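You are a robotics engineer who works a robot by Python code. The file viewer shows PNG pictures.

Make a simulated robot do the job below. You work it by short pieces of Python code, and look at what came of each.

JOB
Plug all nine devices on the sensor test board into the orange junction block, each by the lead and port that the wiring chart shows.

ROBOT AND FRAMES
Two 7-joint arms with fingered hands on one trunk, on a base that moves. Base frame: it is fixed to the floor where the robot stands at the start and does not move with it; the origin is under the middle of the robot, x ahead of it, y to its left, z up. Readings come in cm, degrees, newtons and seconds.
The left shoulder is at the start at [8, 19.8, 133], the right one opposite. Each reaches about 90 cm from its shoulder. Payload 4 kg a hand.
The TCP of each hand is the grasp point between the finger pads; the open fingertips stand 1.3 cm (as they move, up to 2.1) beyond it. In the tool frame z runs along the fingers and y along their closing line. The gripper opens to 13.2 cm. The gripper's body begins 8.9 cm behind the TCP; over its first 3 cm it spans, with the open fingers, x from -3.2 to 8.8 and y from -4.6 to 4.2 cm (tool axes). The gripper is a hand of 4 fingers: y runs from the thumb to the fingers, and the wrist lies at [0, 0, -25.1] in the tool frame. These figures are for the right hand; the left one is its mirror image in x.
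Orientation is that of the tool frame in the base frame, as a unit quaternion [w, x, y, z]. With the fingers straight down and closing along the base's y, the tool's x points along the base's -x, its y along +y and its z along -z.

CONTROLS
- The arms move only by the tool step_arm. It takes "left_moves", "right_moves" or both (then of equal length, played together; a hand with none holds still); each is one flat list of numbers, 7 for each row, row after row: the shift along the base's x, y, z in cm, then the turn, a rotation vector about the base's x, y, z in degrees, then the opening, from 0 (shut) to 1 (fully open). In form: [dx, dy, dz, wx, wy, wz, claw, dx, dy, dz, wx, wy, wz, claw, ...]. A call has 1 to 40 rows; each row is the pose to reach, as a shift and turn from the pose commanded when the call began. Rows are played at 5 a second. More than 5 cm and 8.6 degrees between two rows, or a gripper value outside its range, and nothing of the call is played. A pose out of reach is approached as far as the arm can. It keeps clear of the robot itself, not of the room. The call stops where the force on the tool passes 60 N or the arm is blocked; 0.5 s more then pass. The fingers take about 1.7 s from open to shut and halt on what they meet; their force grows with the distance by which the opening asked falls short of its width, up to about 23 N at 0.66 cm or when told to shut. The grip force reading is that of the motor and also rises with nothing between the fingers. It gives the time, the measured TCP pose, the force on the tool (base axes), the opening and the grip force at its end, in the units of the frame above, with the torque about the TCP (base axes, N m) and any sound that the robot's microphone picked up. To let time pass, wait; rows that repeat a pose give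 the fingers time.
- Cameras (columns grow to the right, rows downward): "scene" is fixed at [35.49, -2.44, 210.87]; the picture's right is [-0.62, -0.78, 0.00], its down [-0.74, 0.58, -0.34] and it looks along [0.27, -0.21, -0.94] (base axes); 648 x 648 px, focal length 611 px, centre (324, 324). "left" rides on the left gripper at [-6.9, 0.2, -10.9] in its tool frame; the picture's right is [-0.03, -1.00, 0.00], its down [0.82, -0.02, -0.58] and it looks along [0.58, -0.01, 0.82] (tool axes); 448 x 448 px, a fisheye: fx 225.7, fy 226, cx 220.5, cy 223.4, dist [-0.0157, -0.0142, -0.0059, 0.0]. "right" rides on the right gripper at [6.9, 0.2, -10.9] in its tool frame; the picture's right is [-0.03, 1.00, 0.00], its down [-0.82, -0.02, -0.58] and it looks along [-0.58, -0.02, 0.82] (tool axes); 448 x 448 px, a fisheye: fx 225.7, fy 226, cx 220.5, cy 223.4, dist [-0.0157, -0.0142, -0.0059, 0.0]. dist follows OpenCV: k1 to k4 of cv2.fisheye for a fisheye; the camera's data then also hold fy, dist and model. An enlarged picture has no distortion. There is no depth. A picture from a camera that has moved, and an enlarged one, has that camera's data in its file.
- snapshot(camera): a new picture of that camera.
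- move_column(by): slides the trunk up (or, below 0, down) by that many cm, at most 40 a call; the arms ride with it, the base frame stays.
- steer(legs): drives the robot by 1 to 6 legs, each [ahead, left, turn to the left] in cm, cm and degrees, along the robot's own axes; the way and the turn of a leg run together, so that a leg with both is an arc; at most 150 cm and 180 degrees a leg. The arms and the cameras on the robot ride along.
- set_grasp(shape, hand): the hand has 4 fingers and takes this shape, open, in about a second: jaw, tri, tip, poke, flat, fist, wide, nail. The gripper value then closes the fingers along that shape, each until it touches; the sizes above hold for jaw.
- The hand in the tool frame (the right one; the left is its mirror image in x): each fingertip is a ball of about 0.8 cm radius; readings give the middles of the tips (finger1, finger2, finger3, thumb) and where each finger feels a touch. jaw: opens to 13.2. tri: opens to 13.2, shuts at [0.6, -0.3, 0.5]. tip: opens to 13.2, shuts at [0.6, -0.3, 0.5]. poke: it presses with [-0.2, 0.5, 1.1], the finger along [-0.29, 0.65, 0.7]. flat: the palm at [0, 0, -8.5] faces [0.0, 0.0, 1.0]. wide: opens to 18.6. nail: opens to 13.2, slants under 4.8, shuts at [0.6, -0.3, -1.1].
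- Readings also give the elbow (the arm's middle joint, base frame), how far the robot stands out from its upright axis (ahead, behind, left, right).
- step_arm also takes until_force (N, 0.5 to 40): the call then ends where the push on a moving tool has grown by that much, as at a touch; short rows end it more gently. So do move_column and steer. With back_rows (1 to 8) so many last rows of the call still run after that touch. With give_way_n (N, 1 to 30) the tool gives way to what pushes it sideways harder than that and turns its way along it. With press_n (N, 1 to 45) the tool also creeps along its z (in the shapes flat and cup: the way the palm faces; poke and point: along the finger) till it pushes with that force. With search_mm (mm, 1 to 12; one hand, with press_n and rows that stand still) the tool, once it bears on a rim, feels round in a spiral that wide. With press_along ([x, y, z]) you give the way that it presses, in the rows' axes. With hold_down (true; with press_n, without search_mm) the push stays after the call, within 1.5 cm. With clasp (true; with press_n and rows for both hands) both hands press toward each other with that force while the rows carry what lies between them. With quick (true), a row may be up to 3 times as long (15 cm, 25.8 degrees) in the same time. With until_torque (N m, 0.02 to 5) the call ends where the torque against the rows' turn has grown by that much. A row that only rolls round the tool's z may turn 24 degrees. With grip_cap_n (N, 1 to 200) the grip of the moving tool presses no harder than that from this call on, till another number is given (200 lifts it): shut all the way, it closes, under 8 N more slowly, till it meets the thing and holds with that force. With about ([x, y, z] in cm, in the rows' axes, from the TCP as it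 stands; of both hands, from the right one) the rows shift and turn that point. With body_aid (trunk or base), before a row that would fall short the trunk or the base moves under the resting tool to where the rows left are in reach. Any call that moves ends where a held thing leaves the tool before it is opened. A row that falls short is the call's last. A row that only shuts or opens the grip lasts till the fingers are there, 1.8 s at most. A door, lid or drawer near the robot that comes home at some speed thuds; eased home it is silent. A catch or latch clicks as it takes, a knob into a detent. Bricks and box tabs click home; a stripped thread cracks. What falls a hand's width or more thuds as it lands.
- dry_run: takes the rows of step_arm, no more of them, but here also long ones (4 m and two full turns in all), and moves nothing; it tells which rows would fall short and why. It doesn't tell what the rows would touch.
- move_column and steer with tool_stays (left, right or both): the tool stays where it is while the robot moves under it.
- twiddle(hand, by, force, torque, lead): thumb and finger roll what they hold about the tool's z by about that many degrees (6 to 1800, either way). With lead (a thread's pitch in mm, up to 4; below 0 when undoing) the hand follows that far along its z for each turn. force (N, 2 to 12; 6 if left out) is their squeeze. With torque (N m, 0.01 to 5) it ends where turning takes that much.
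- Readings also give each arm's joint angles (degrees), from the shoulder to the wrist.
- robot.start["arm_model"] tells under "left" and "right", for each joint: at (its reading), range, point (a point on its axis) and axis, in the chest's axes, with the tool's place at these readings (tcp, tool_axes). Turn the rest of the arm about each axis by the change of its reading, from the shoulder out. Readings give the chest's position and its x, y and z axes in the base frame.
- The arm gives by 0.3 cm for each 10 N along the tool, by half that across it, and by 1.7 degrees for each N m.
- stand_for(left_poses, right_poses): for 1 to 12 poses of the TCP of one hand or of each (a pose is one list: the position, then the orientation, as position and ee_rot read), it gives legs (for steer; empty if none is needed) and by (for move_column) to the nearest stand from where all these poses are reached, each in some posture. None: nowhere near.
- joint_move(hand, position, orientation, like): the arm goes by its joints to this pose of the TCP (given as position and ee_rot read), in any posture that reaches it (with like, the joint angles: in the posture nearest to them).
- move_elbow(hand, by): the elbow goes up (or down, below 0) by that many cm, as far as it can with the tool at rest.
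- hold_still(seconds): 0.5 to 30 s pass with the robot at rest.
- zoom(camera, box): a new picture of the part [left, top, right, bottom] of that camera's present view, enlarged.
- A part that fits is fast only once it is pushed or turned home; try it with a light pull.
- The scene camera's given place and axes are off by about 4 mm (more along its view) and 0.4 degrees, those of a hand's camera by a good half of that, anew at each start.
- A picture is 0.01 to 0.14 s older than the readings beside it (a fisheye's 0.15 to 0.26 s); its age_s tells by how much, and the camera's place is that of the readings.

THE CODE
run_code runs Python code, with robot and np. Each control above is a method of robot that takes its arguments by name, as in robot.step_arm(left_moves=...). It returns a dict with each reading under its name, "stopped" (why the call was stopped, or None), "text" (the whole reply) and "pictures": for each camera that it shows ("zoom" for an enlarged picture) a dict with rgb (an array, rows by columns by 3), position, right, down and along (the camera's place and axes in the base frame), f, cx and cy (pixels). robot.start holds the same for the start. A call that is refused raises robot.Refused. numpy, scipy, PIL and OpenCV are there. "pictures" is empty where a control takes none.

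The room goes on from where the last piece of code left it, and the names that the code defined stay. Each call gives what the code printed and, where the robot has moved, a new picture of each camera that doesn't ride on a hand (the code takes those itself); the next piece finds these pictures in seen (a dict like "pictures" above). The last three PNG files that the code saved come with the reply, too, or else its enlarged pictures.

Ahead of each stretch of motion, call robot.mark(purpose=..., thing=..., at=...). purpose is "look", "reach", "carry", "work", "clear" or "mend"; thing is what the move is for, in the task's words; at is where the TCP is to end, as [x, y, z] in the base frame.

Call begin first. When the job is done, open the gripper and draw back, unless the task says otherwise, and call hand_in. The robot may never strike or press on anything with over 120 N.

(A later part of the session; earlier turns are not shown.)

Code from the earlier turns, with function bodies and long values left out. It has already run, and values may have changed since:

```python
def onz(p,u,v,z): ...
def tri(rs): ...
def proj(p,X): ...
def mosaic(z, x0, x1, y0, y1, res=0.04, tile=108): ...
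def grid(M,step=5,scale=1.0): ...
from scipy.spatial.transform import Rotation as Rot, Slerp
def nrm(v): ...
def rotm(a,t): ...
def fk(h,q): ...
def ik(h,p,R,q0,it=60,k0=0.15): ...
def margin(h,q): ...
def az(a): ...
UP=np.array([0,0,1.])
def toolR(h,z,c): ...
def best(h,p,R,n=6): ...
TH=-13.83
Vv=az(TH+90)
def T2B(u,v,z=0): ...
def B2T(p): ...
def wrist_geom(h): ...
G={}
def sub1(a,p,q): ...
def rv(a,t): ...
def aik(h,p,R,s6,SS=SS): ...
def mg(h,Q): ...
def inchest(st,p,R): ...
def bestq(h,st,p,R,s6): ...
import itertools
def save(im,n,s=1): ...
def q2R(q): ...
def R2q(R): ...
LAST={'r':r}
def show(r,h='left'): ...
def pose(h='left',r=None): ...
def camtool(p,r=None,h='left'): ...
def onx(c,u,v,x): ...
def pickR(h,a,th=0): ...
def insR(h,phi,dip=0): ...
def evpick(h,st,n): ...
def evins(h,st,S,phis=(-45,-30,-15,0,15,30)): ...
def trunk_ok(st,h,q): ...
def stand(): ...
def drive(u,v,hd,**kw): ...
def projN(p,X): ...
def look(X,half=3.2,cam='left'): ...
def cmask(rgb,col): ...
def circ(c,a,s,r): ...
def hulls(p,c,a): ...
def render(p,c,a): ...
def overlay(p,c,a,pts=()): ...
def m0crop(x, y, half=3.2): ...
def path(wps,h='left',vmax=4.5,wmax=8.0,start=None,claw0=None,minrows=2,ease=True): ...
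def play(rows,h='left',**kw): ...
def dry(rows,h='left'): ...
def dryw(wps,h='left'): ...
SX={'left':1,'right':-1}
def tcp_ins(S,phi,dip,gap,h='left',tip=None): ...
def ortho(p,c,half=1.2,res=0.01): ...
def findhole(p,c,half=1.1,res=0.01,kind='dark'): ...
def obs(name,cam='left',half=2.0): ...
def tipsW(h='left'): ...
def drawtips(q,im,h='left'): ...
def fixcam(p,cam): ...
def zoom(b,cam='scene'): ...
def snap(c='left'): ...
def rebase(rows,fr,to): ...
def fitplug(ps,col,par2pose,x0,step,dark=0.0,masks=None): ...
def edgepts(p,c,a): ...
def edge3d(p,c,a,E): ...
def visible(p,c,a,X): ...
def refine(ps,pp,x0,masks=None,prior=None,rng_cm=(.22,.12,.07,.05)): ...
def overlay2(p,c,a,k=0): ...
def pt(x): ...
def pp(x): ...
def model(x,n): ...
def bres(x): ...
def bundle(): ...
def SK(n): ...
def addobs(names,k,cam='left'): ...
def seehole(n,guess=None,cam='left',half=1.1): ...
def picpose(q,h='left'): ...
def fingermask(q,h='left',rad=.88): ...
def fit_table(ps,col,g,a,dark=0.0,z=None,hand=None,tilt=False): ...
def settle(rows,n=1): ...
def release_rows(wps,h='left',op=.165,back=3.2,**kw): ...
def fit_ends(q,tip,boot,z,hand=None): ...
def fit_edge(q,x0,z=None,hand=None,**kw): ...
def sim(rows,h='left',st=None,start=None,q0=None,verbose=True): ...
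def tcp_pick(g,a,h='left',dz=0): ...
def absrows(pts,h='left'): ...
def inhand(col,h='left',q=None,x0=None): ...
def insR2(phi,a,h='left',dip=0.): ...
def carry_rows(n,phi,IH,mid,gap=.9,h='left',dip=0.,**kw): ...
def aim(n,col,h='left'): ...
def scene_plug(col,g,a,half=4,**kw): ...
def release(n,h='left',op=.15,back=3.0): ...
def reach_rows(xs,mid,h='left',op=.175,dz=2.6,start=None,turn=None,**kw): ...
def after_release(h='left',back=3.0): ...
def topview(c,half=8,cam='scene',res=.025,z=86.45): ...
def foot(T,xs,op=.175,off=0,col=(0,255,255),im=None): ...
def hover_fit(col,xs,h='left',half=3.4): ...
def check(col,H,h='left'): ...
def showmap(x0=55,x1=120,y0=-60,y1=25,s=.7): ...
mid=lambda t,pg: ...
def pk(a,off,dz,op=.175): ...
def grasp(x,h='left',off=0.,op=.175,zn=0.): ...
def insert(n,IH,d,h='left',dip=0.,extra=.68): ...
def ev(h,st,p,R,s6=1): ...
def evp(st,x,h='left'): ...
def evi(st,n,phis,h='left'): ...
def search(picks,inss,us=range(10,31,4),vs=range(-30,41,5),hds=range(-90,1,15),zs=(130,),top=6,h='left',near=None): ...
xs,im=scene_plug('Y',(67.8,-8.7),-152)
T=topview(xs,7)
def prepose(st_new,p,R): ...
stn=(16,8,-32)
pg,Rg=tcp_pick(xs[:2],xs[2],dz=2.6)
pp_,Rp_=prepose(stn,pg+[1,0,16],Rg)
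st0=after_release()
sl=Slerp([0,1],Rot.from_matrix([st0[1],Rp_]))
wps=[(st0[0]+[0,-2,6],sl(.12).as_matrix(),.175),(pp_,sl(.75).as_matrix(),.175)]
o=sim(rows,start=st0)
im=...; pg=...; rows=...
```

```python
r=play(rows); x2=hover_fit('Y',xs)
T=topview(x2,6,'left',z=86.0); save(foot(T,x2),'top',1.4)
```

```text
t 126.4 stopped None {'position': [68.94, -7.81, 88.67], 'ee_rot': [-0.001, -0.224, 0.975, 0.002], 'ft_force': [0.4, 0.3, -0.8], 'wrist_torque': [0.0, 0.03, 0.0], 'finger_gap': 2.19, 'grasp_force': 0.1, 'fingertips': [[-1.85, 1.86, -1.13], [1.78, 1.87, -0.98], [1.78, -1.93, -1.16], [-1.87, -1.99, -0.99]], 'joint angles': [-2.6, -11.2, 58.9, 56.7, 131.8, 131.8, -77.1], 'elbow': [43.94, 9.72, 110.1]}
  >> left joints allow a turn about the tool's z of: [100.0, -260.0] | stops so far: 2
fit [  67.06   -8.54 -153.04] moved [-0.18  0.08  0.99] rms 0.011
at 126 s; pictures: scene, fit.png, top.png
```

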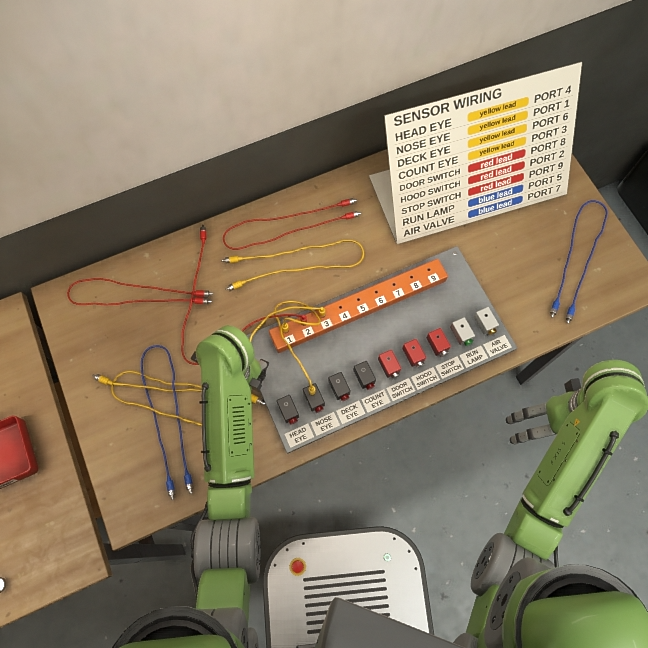

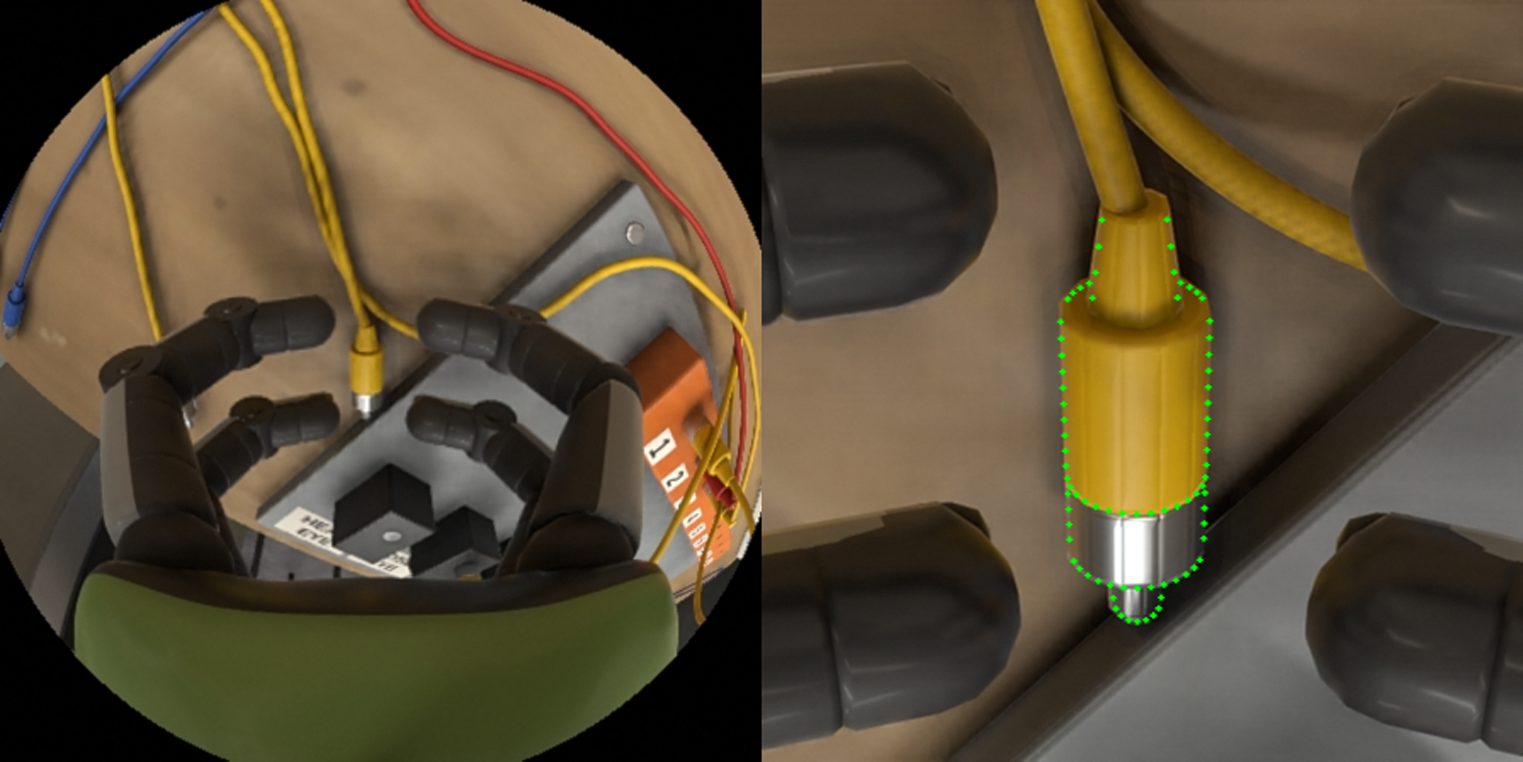

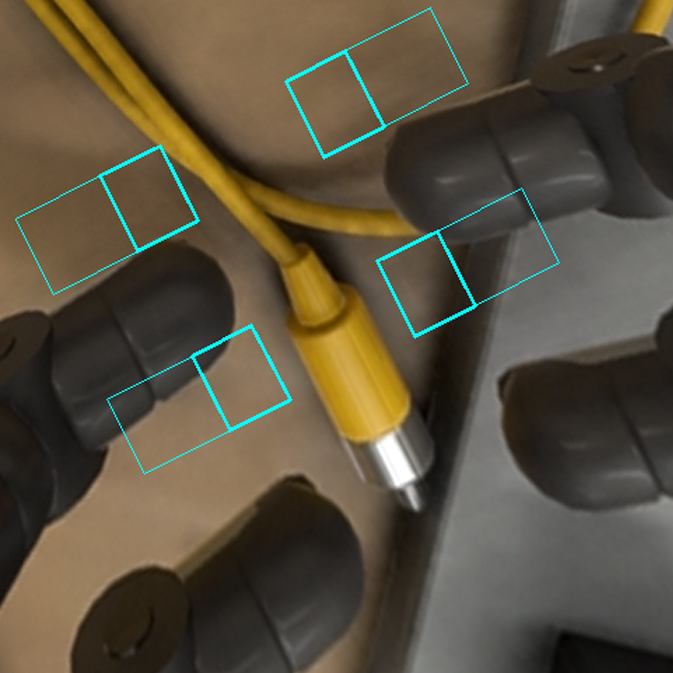

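```python
ZN=85.8; GS=.2
def nudge(col,x,side,dist,a=None,h='left',op=.18,z0=.85,z1=.45,da=0):
    a=x[2] if a is None else a; p0,R0=tcp_pick(x[:2],a,h); yv=R0[:,1]*side; L=dist+.8; n=max(2,int(np.ceil(L/.95)))
    pts=[(p0+[0,0,z0+1.0],R0,op),(p0+.15*yv+[0,0,z0],R0,op)]
    for i in range(1,n+1): pts.append((p0+yv*(.15+(L-.15)*i/n)+[0,0,z0+(z1-z0)*i/n],rotm(UP,np.radians(da*i/n))@R0,op))
    pts+=[(pts[-1][0]-.45*yv,pts[-1][1],op)]*2
    r=play(absrows(pts,h),h)
    g=x[:2]+dist*yv[:2]; q=look([g[0],g[1],86.5],3.4,h); x3,o=fit_table([q],col,g,a+da,hand=h); t,R=pose(h); print('after nudge',x3.round(2),(R.T@(np.r_[x3[:2],86.5]-t)).round(2),round(LAST['rms'],3))
    save(np.hstack([snap(h)['rgb'],o[0]]),'fit',1.7); return x3
x3=nudge('Y',x2,+1,2.2)
```

```text
t 128.2 stopped None {'position': [67.58, -5.49, 86.22], 'ee_rot': [0.001, -0.233, 0.972, -0.002], 'ft_force': [0.1, 0.1, 0.6], 'wrist_torque': [0.01, 0.04, 0.0], 'finger_gap': 2.29, 'grasp_force': 0.0, 'fingertips': [[-1.85, 1.86, -1.13], [1.78, 1.95, -0.93], [1.78, -1.91, -1.18], [-1.87, -1.99, -0.99]], 'joint angles': [-0.8, -16.9, 57.3, 62.0, 134.4, 127.9, -75.3], 'elbow': [41.87, 11.93, 108.38]}
  >> left joints allow a turn about the tool's z of: [100.0, -260.0] | stops so far: 2
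after nudge [  65.75   -7.04 -149.33] [ 2.33 -0.55 -0.28] 0.012
at 129 s; pictures: scene, fit.png
```

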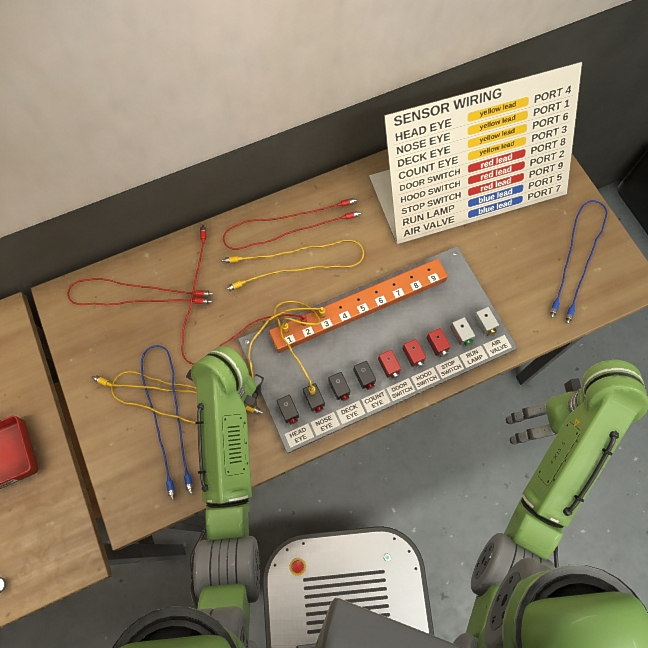

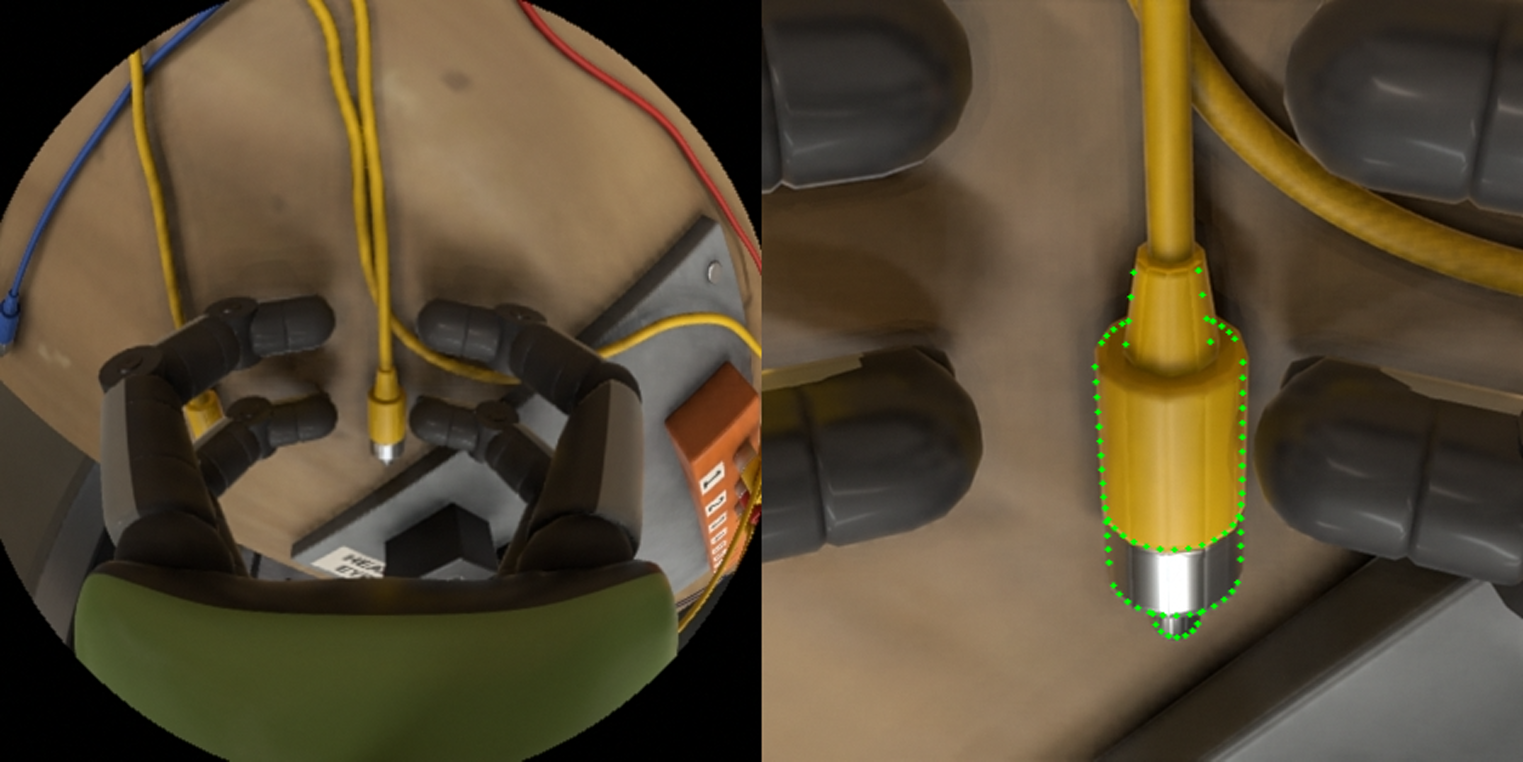

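```python
PITCH=3.5
def tcp_pick(g,a,h='left',dz=0):
    R=rotm(az(a+90),np.radians(PITCH))@pickR(h,a); return np.array([g[0],g[1],ZN+dz+1.12])-GS*az(a)-R@np.array([1.8*SX[h],0,-1.12]),R
print(tcp_pick((0,0),0))
r=grasp(x3,off=.2)
IH=inhand('Y'); print(IH['x'].round(2),IH['zg'],IH['rms'])
save(np.hstack([snap()['rgb'],IH['im']]),'fit',1.6)
rows,p2=carry_rows('P4',4,IH,lambda t,p2:[(t+[2,-1,12],.06),(np.array([77,-19,107]),.4),(p2-1.5*Vv+[3,0,7],.88)],dip=1.5); o=sim(rows); rr=dry(rows)
```

```text
(array([-2.06501700e+00,  3.98114314e-18,  8.59119764e+01]), array([[ 9.98134798e-01, -1.14210657e-19, -6.10485395e-02],
       [ 1.14210657e-19, -1.00000000e+00,  3.73814493e-18],
       [-6.10485395e-02, -3.73814493e-18, -9.98134798e-01]]))
t 130.5 stopped None {'position': [67.54, -5.76, 86.23], 'ee_rot': [0.032, -0.266, 0.964, 0.004], 'ft_force': [-0.2, 2.9, 5.5], 'wrist_torque': [-0.28, -0.04, 0.02], 'finger_gap': 2.25, 'grasp_force': 0.0, 'fingertips': [[-1.85, 1.86, -1.13], [1.78, 1.95, -0.93], [1.78, -1.79, -1.15], [-1.87, -1.99, -0.99]], 'touch': [None, None, [2.3, -4.19, -1.06], None], 'joint angles': [-3.2, -17.3, 56.0, 64.1, 132.5, 125.8, -68.3], 'elbow': [41.5, 11.57, 108.17]}
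  >> left joints allow a turn about the tool's z of: [110.0, -250.0] | stops so far: 2
t 132.8 stopped None {'position': [67.58, -5.85, 86.18], 'ee_rot': [0.031, -0.265, 0.964, 0.008], 'ft_force': [0.1, 0.9, 3.3], 'mean force': [0.05, 0.48, 2.3], 'wrist_torque': [0.01, -0.04, 0.04], 'finger_gap': 0.03, 'grasp_force': 5.2, 'fingertips': [[-1.85, 0.61, -1.03], [1.84, 1.19, -1.08], [1.85, -1.24, -1.08], [-1.94, -0.73, -0.89]], 'touch': [None, [1.94, 0.62, -0.86], [1.85, -0.53, -0.93], None], 'joint angles': [-3.5, -17.3, 56.0, 63.8, 132.0, 126.0, -68.3], 'elbow': [41.01, 11.73, 108.23]}
  >> left joints allow a turn about the tool's z of: [110.0, -250.0] | stops so far: 2
[ 2.11  0.   -2.36 -0.46  0.46] 0.4943753850101734 0.00446054183603908
sim n 20 wrist radius min 39.4 dist 41.6 61.8 margin 19.5 step 9.5 J2min -18.0 J6 77.0 143.0 end [-42.  24.  15.  34.  62.  78.  -5.]
dry 20 every row is in reach
left fingertips at the last pose, as now bent (base frame): [[70.6, -33.8, 97.6], [70.5, -33.2, 94.0], [70.1, -35.5, 94.0], [70.5, -35.1, 97.7]]
at 133 s; pictures: scene, fit.png
```

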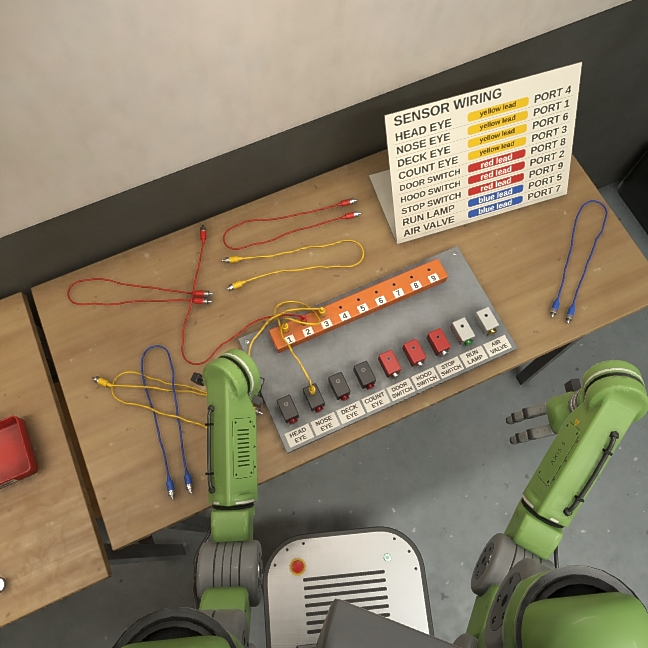

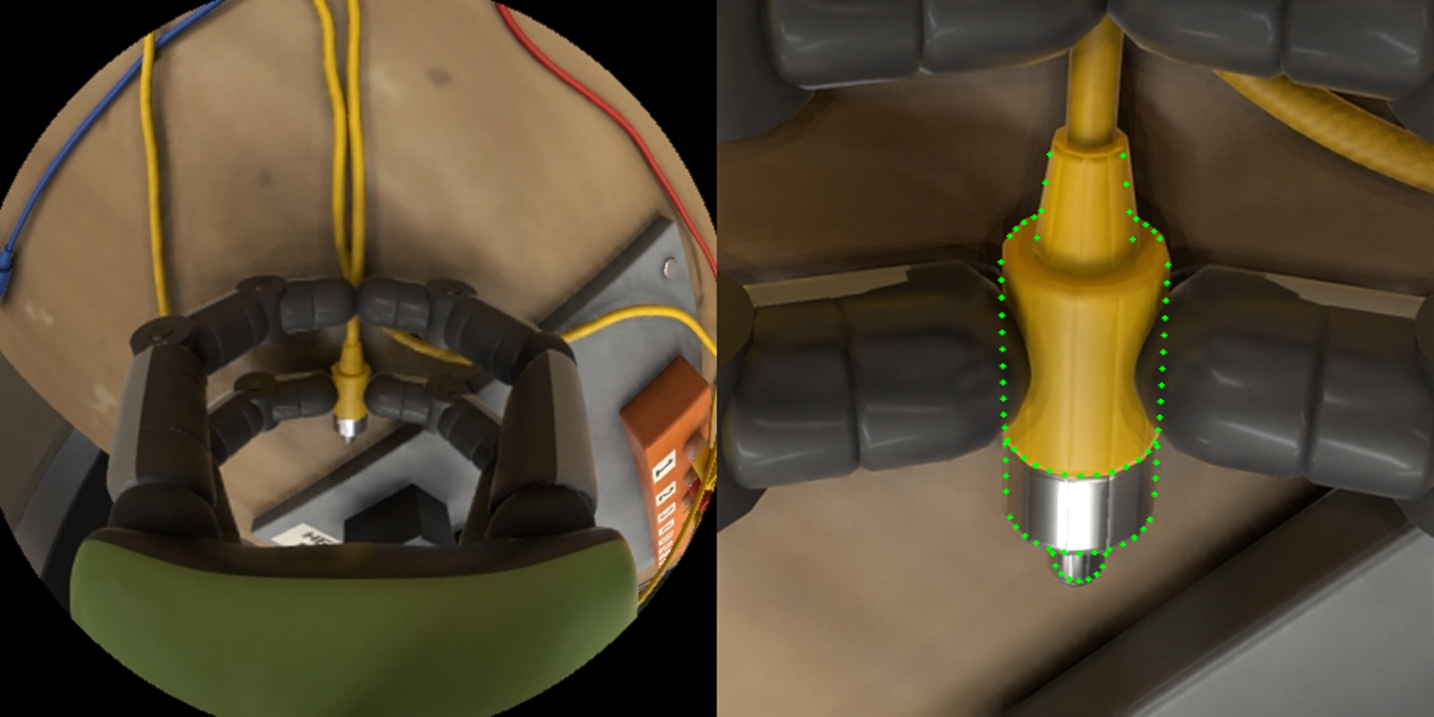

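```python
robot.mark(purpose='carry',thing='yellow lead, plug for port 4',at=p2.tolist())
r=play(rows); IH,H,d=aim('P4','Y')
```

```text
t 137.2 stopped None {'position': [71.42, -34.69, 95.68], 'ee_rot': [0.694, 0.067, 0.714, -0.059], 'ft_force': [-0.1, 0.0, -0.2], 'wrist_torque': [0.01, -0.01, 0.01], 'finger_gap': 0.0, 'grasp_force': 5.1, 'fingertips': [[-1.74, 0.64, -0.91], [1.84, 1.19, -1.08], [1.85, -1.24, -1.08], [-1.94, -0.73, -0.89]], 'touch': [None, [1.94, 0.58, -0.92], [1.77, -0.58, -0.92], None], 'joint angles': [-42.8, 22.7, 15.4, 35.7, 62.3, 77.7, -5.2], 'elbow': [39.49, -2.53, 108.36]}
  >> left joints allow a turn about the tool's z of: [170.0, -180.0] | stops so far: 2
inhand [ 2.03 -0.01 -1.29  0.61  0.49] zg 0.49 rms 0.002 tilt [-0.045  0.026 -0.999] hole-model [0.13 0.02 0.04] 0.8 d [-0.01  0.12 -0.82]
at 139 s; pictures: scene, fit.png
```

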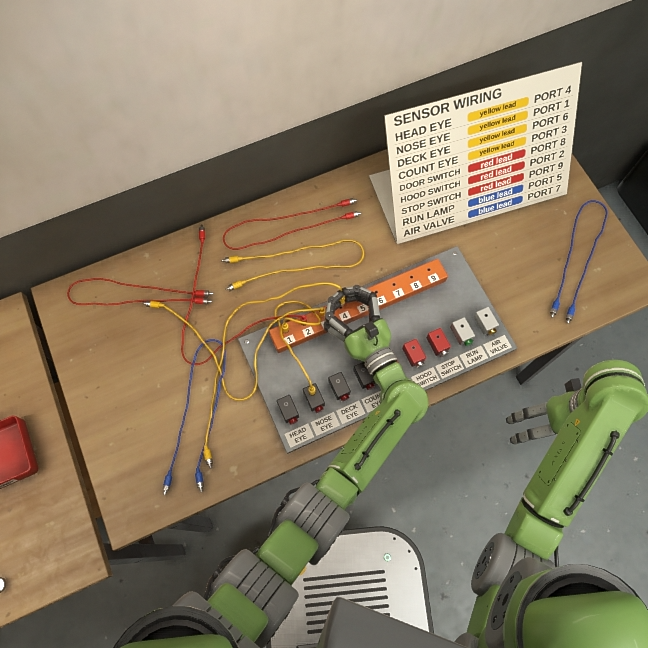

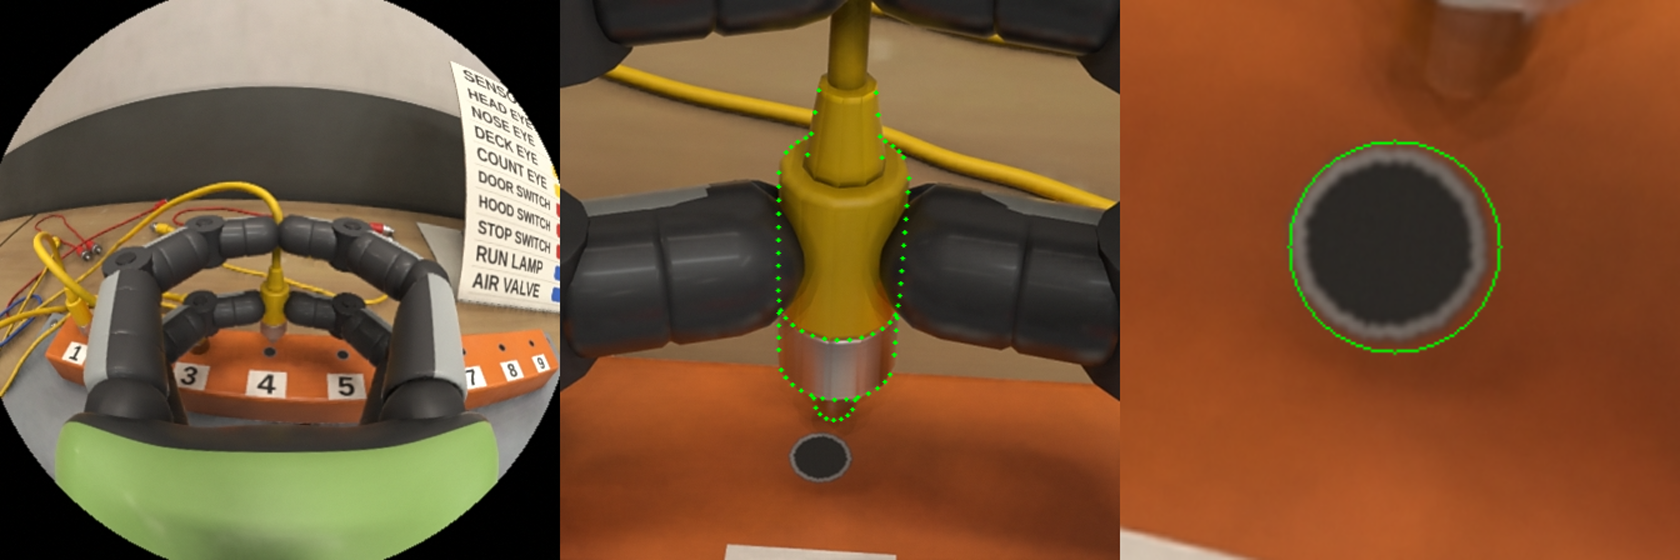

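```python
ok=insert('P4',IH,d,dip=1.2); print(ok); check('Y',H); showmap(50,115,-50,25,.75)
```

```text
t 141.0 stopped stopped in row 9 (left hand): the force on the tool changed by as much as was asked; the commanded pose now lies on the row's line, as far along as the tool got {'position': [71.4, -34.43, 94.57], 'ee_rot': [0.697, 0.061, 0.712, -0.063], 'ft_force': [-0.3, -1.0, -0.7], 'wrist_torque': [0.03, 0.02, 0.0], 'finger_gap': 0.0, 'grasp_force': 10.5, 'fingertips': [[-1.81, 0.57, -0.91], [1.75, 1.13, -1.15], [1.85, -1.24, -1.08], [-1.94, -0.73, -0.89]], 'touch': [None, [1.95, 0.55, -0.7], [1.82, -0.74, -0.68], None], 'joint angles': [-42.8, 25.1, 12.3, 33.2, 60.2, 78.5, -1.1], 'elbow': [39.45, -3.39, 108.66]}
  >> left joints allow a turn about the tool's z of: [180.0, -170.0] | stops so far: 2 | stopped in row 9 (left hand): the force on the tool changed by as much as was asked; the commanded pose now lies on the row's line, as far along as the tool got
depth 0.3
t 142.7 stopped None {'position': [71.34, -34.43, 93.96], 'ee_rot': [0.7, 0.06, 0.708, -0.065], 'ft_force': [-0.2, 2.7, 13.0], 'wrist_torque': [0.12, 0.02, 0.03], 'finger_gap': 0.0, 'grasp_force': 21.8, 'fingertips': [[-1.83, 0.53, -1.02], [1.78, 1.19, -1.04], [1.85, -1.24, -1.08], [-1.94, -0.73, -0.89]], 'touch': [None, [2.07, 0.68, -0.61], [1.7, -0.53, -0.57], None], 'joint angles': [-42.7, 28.8, 8.8, 29.8, 58.2, 79.1, 2.4], 'elbow': [39.99, -3.89, 109.2]}
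  >> left joints allow a turn about the tool's z of: [180.0, -170.0] | heard: snap | stops so far: 2
depth 0.91
True
after [1.98 0.03 4.45 1.01 0.46] tip-hole [ 0.19  0.03 -1.09] [ 0.068 -0.005 -0.998]
at 143 s; pictures: scene, fit.png, map.png
```

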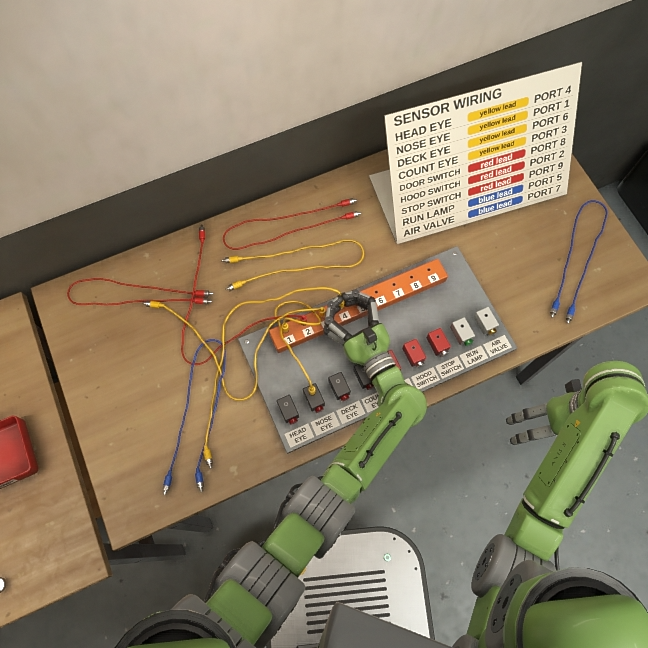

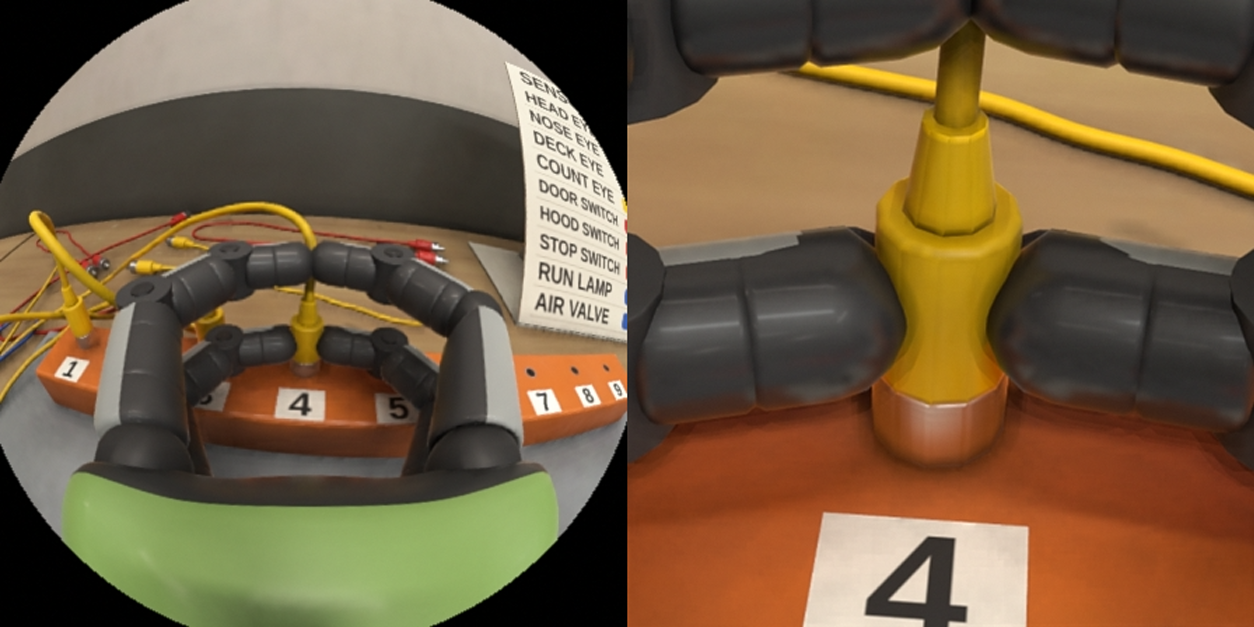

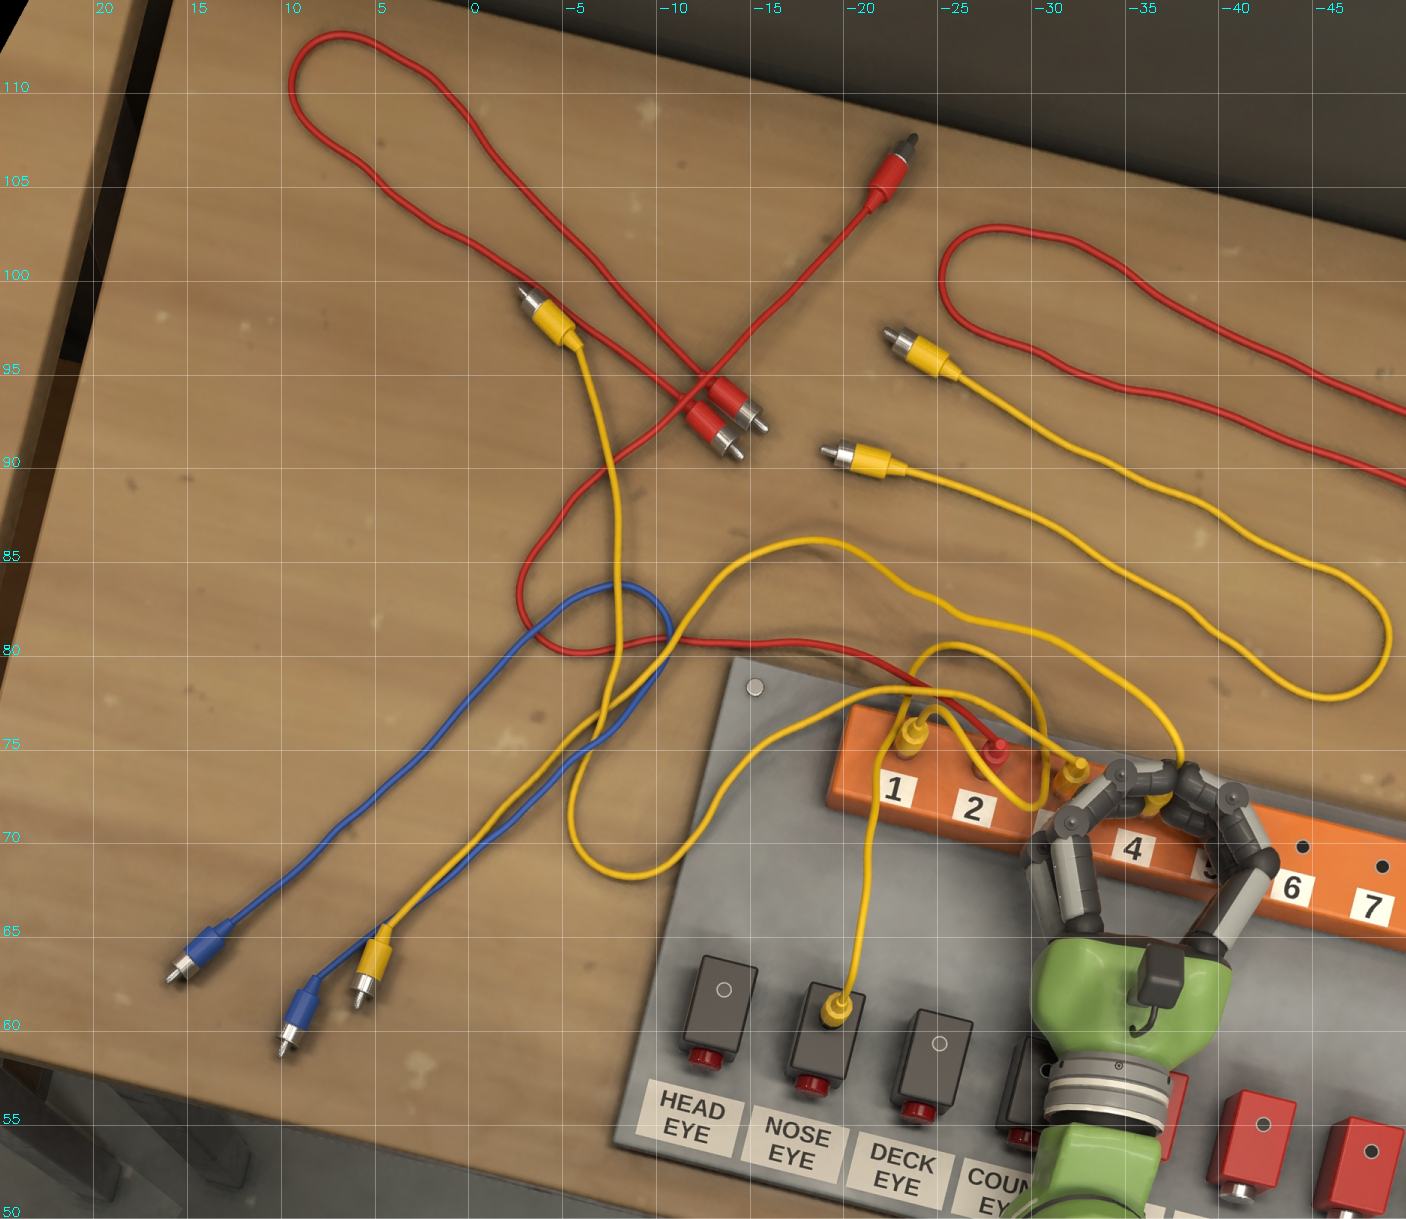

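```python
SCO=np.array([-.35,.35])
xs,im=scene_plug('Y',(63.9,5.0),162); xb,_=scene_plug('B',(61.3,9.0),157); xb2,_=scene_plug('B',(64.5,14.2),130); print(xs,xb,xb2)
T=topview((63.5,7.5),8); save(np.hstack([foot(T,xs),foot(T,xb)]),'fit',1.1)
st0=after_release()
mid=lambda t,pg:[(t+[0,-1,7],.1),(np.array([68,-20,107]),.55),(pg+[1,-4,9],.96)]
rows,pg=reach_rows(xs,mid,start=st0); o=sim(rows,start=st0); print(o[:,10].round())
print(evp(stand(),xb),evp(stand(),xb2),evi(stand(),'D1',(-15,0,15,25)),evi(stand(),'P5',(-10,0,10)))
```

```text
[ 63.51554807   5.33713208 159.66379172] [ 60.85039033   9.20761894 154.75651218] [ 64.20235872  14.35513736 133.13668952]
sim n 17 wrist radius min 31.8 dist 33.2 60.1 margin 19.7 step 15.3 J2min -36.0 J6 80.0 144.0 end [  12.  -33.   60.   81.  132.  131. -137.]
[ -10.  -26.  -40.  -53.  -66.  -78.  -90. -101. -111. -121. -130. -137.
 -141. -139. -138. -137. -137.]
0.5055781301089723 1.0642156491723256 (np.float64(12.976705675766578), 25) (np.float64(8.17705751140329), -10)
at 143 s; pictures: fit.png
```

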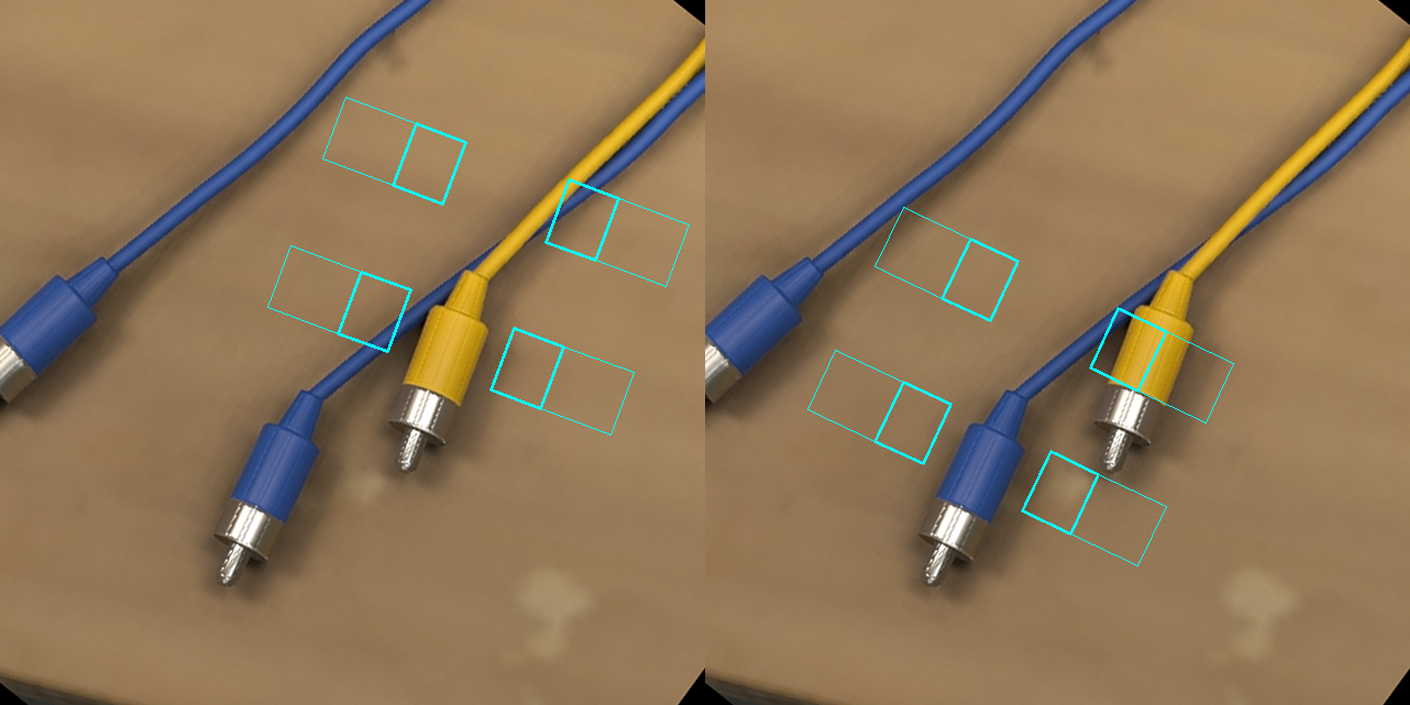

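```python
xs_n=xs+np.array([-.7,-1.9,0])
search([xs,xs_n,xb],[('D1',(-15,0,15,30)),('P5',(-10,0,10))],us=range(6,21,2),vs=range(-14,13,3),hds=range(-45,1,9),zs=(134,),top=8)
print(); search([xb],[('P5',(-10,0,10))],us=range(6,21,2),vs=range(-20,13,3),hds=range(-45,1,9),zs=(134,),top=8)
```

```text
(np.float64(14.0), (6, 1, -36, 134), [24, 24, 14], [(16, 30), (15, -10)])
(np.float64(13.9), (6, -5, -27, 134), [23, 22, 14], [(15, 30), (16, -10)])
(np.float64(13.4), (12, -2, -18, 134), [24, 23, 15], [(13, 30), (14, -10)])
(np.float64(13.2), (10, -11, -9, 134), [21, 22, 14], [(14, 30), (13, -10)])
(np.float64(13.1), (10, -5, -18, 134), [21, 24, 13], [(14, 30), (16, -10)])
(np.float64(13.1), (12, -8, -9, 134), [23, 22, 14], [(13, 30), (15, -10)])
(np.float64(12.8), (8, -11, -9, 134), [22, 22, 15], [(14, 30), (13, -10)])
(np.float64(12.8), (8, -2, -27, 134), [23, 26, 13], [(15, 30), (15, -10)])

(np.float64(14.3), (16, -8, 0, 134), [14], [(17, -10)])
(np.float64(14.3), (18, -20, -27, 134), [15], [(14, 10)])
(np.float64(14.2), (16, -17, -36, 134), [14], [(15, 10)])
(np.float64(14.1), (12, -2, -18, 134), [15], [(14, -10)])
(np.float64(14.0), (6, 1, -36, 134), [14], [(15, -10)])
(np.float64(13.9), (6, -5, -27, 134), [14], [(16, -10)])
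(np.float64(13.8), (12, -11, 0, 134), [16], [(14, -10)])
(np.float64(13.8), (14, -14, -45, 134), [14], [(16, 10)])
at 143 s; pictures: none, as the robot has not moved
```

```python
stn=(8,-2,-28)
pg,Rg=tcp_pick(xs[:2],xs[2],dz=2.6)
pp_,Rp_=prepose(stn,pg+[0,0,11],Rg); st0=after_release(); sl=Slerp([0,1],Rot.from_matrix([st0[1],Rp_]))
wps=[(st0[0]+[0,-1,6.5],sl(.1).as_matrix(),.175),(np.array([72,-18,106]),sl(.55).as_matrix(),.175),(pp_,Rp_,.175)]
rows=path(wps,start=st0,claw0=.15); o=sim(rows,start=st0); print(pp_)
if o[:,0].min()>31 and o[:,2].min()>5:
    release('P4')
    robot.mark(purpose='reach',thing='yellow lead, plug for HEAD EYE',at=(pg-[0,0,2.6]).tolist())
    r=play(path(wps)); r=drive(*stn)
    rows,pg=reach_rows(xs,lambda t,pg:[]); o=sim(rows)
    if o[:,2].min()>5: r=play(rows); x2=hover_fit('Y',xs)
```

```text
sim n 15 wrist radius min 35.8 dist 36.7 60.1 margin 10.3 step 15.6 J2min -21.0 J6 79.0 146.0 end [  21.  -17.   80.   51.  122.  146. -162.]
[75.81061882  7.81964364 99.5119764 ]
t 146.0 stopped None {'position': [68.47, -33.87, 94.18], 'ee_rot': [0.699, 0.06, 0.71, -0.064], 'ft_force': [-0.1, -0.4, 0.1], 'wrist_torque': [0.01, -0.02, 0.01], 'finger_gap': 2.08, 'grasp_force': 0.1, 'fingertips': [[-1.83, 1.81, -1.07], [1.79, 1.78, -1.1], [1.79, -1.78, -1.07], [-1.77, -1.77, -1.14]], 'joint angles': [-46.1, 21.6, 14.0, 35.6, 59.9, 82.5, -3.4], 'elbow': [38.27, -1.91, 107.85]}
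  >> left joints allow a turn about the tool's z of: [180.0, -170.0] | stops so far: 2
t 149.8 stopped None {'position': [75.68, 7.97, 99.51], 'ee_rot': [0.031, 0.217, 0.976, -0.004], 'ft_force': [-1.0, -0.5, -0.2], 'wrist_torque': [-0.01, -0.03, 0.02], 'finger_gap': 2.21, 'grasp_force': 0.0, 'fingertips': [[-1.72, 2.04, -1.16], [1.78, 1.92, -0.98], [1.81, -1.9, -1.04], [-1.81, -1.98, -1.08]], 'joint angles': [21.4, -20.7, 87.6, 46.4, 125.4, 141.7, -158.9], 'elbow': [45.04, 14.42, 115.78]}
  >> left joints allow a turn about the tool's z of: [10.0, -350.0] | stops so far: 2
t 151.7 stopped None {'position': [65.36, 4.67, 99.56], 'ee_rot': [0.03, 0.178, 0.984, -0.002], 'ft_force': [0.5, -0.3, 0.2], 'wrist_torque': [0.0, 0.0, -0.01], 'finger_gap': 2.21, 'grasp_force': 0.0, 'fingertips': [[-1.72, 2.04, -1.16], [1.78, 1.92, -0.98], [1.81, -1.9, -1.04], [-1.81, -1.98, -1.08]], 'joint angles': [21.3, -20.6, 87.5, 46.4, 125.4, 141.6, -158.7], 'elbow': [34.62, 8.52, 116.08]}
  >> stops so far: 2
stand [  7.9  -1.7 -28.2 134.9] [56.0, 27.5, 41.9, 47.6]
sim n 6 wrist radius min 40.9 dist 42.6 46.2 margin 13.0 step 8.5 J2min -18.0 J6 122.0 143.0 end [  21.  -17.   67.   51.  139.  122. -145.]
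t 153.0 stopped None {'position': [65.56, 4.73, 88.34], 'ee_rot': [0.031, 0.177, 0.984, -0.006], 'ft_force': [-0.3, 0.4, 0.1], 'wrist_torque': [0.03, 0.0, -0.06], 'finger_gap': 2.21, 'grasp_force': 0.0, 'fingertips': [[-1.72, 2.04, -1.16], [1.78, 1.92, -0.98], [1.81, -1.9, -1.04], [-1.81, -1.98, -1.08]], 'joint angles': [21.5, -18.1, 67.4, 52.7, 139.0, 121.9, -145.7], 'elbow': [33.52, 8.98, 110.78]}
  >> left joints allow a turn about the tool's z of: [30.0, -330.0] | stops so far: 2
fit [ 63.5    5.29 159.94] moved [-0.01 -0.05  0.28] rms 0.008
at 153 s; pictures: scene, fit.png
```

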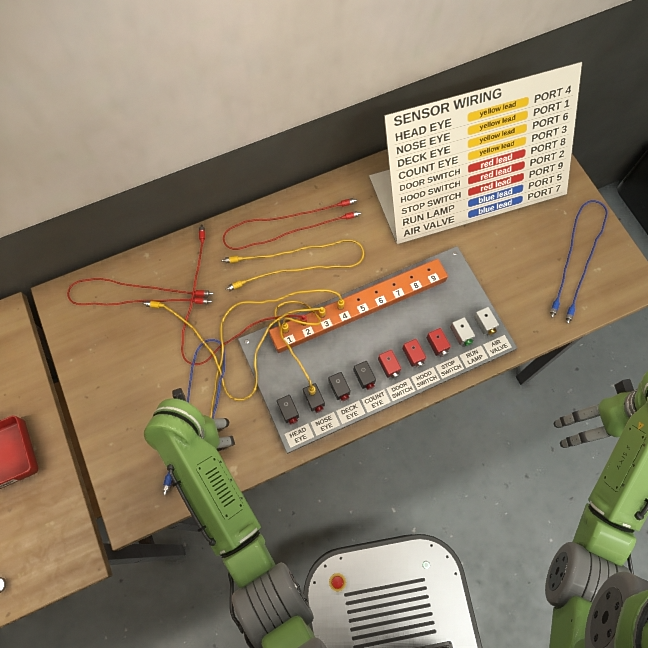

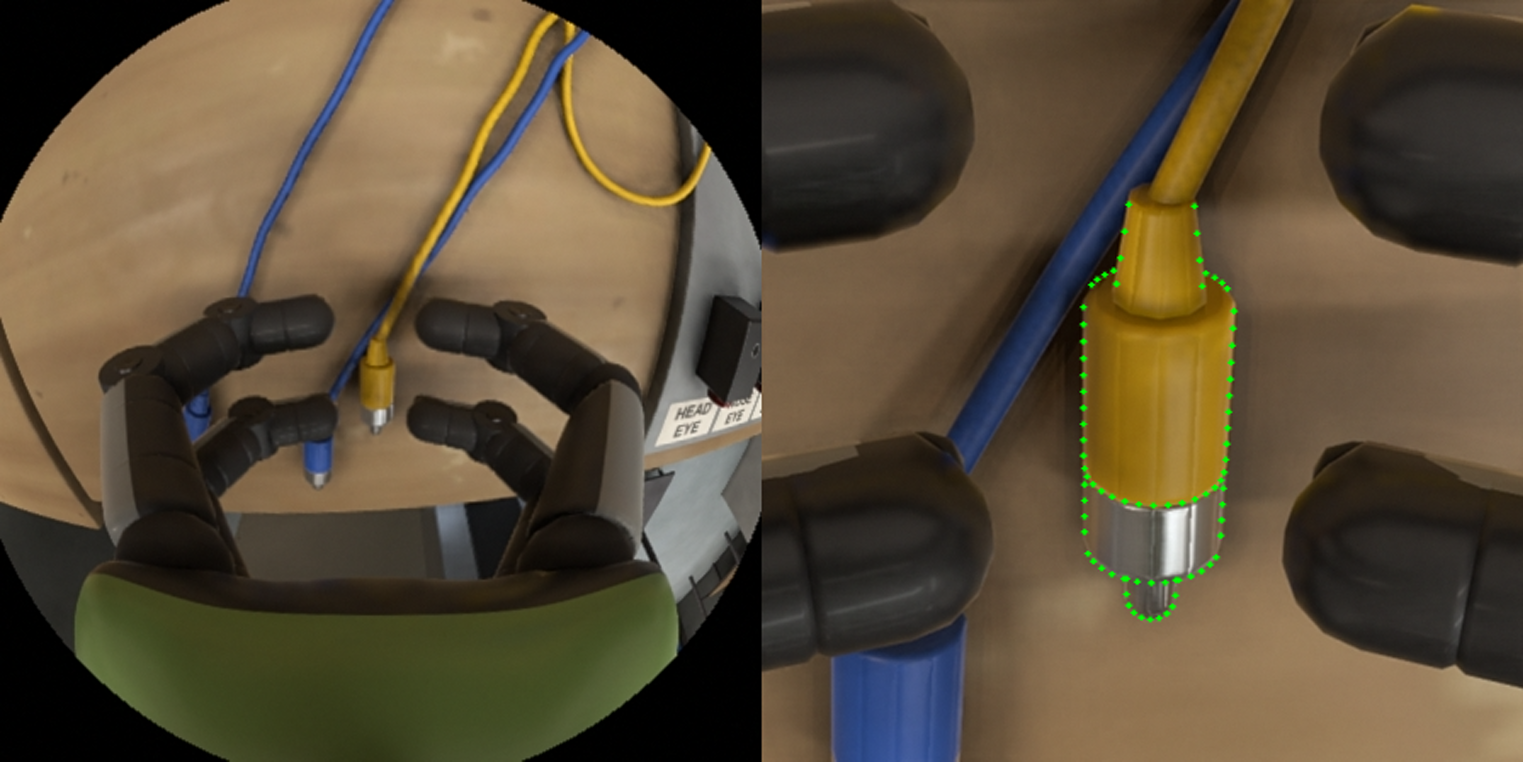

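```python
x3=nudge('Y',x2,-1,2.3,z0=.95,z1=.6)
```

```text
t 155.0 stopped None {'position': [64.5, 2.22, 86.53], 'ee_rot': [0.031, 0.172, 0.985, -0.006], 'ft_force': [0.0, -0.5, 0.5], 'wrist_torque': [-0.05, -0.02, 0.0], 'finger_gap': 2.33, 'grasp_force': 0.0, 'fingertips': [[-1.72, 2.04, -1.16], [1.74, 2.06, -0.99], [1.81, -1.9, -1.04], [-1.93, -1.98, -1.04]], 'joint angles': [17.6, -18.8, 64.6, 54.4, 140.3, 119.1, -139.7], 'elbow': [32.64, 8.52, 109.92]}
  >> left joints allow a turn about the tool's z of: [30.0, -320.0] | stops so far: 2
after nudge [ 62.52   3.45 170.28] [ 2.28  0.49 -0.11] 0.015
at 155 s; pictures: scene, fit.png
```

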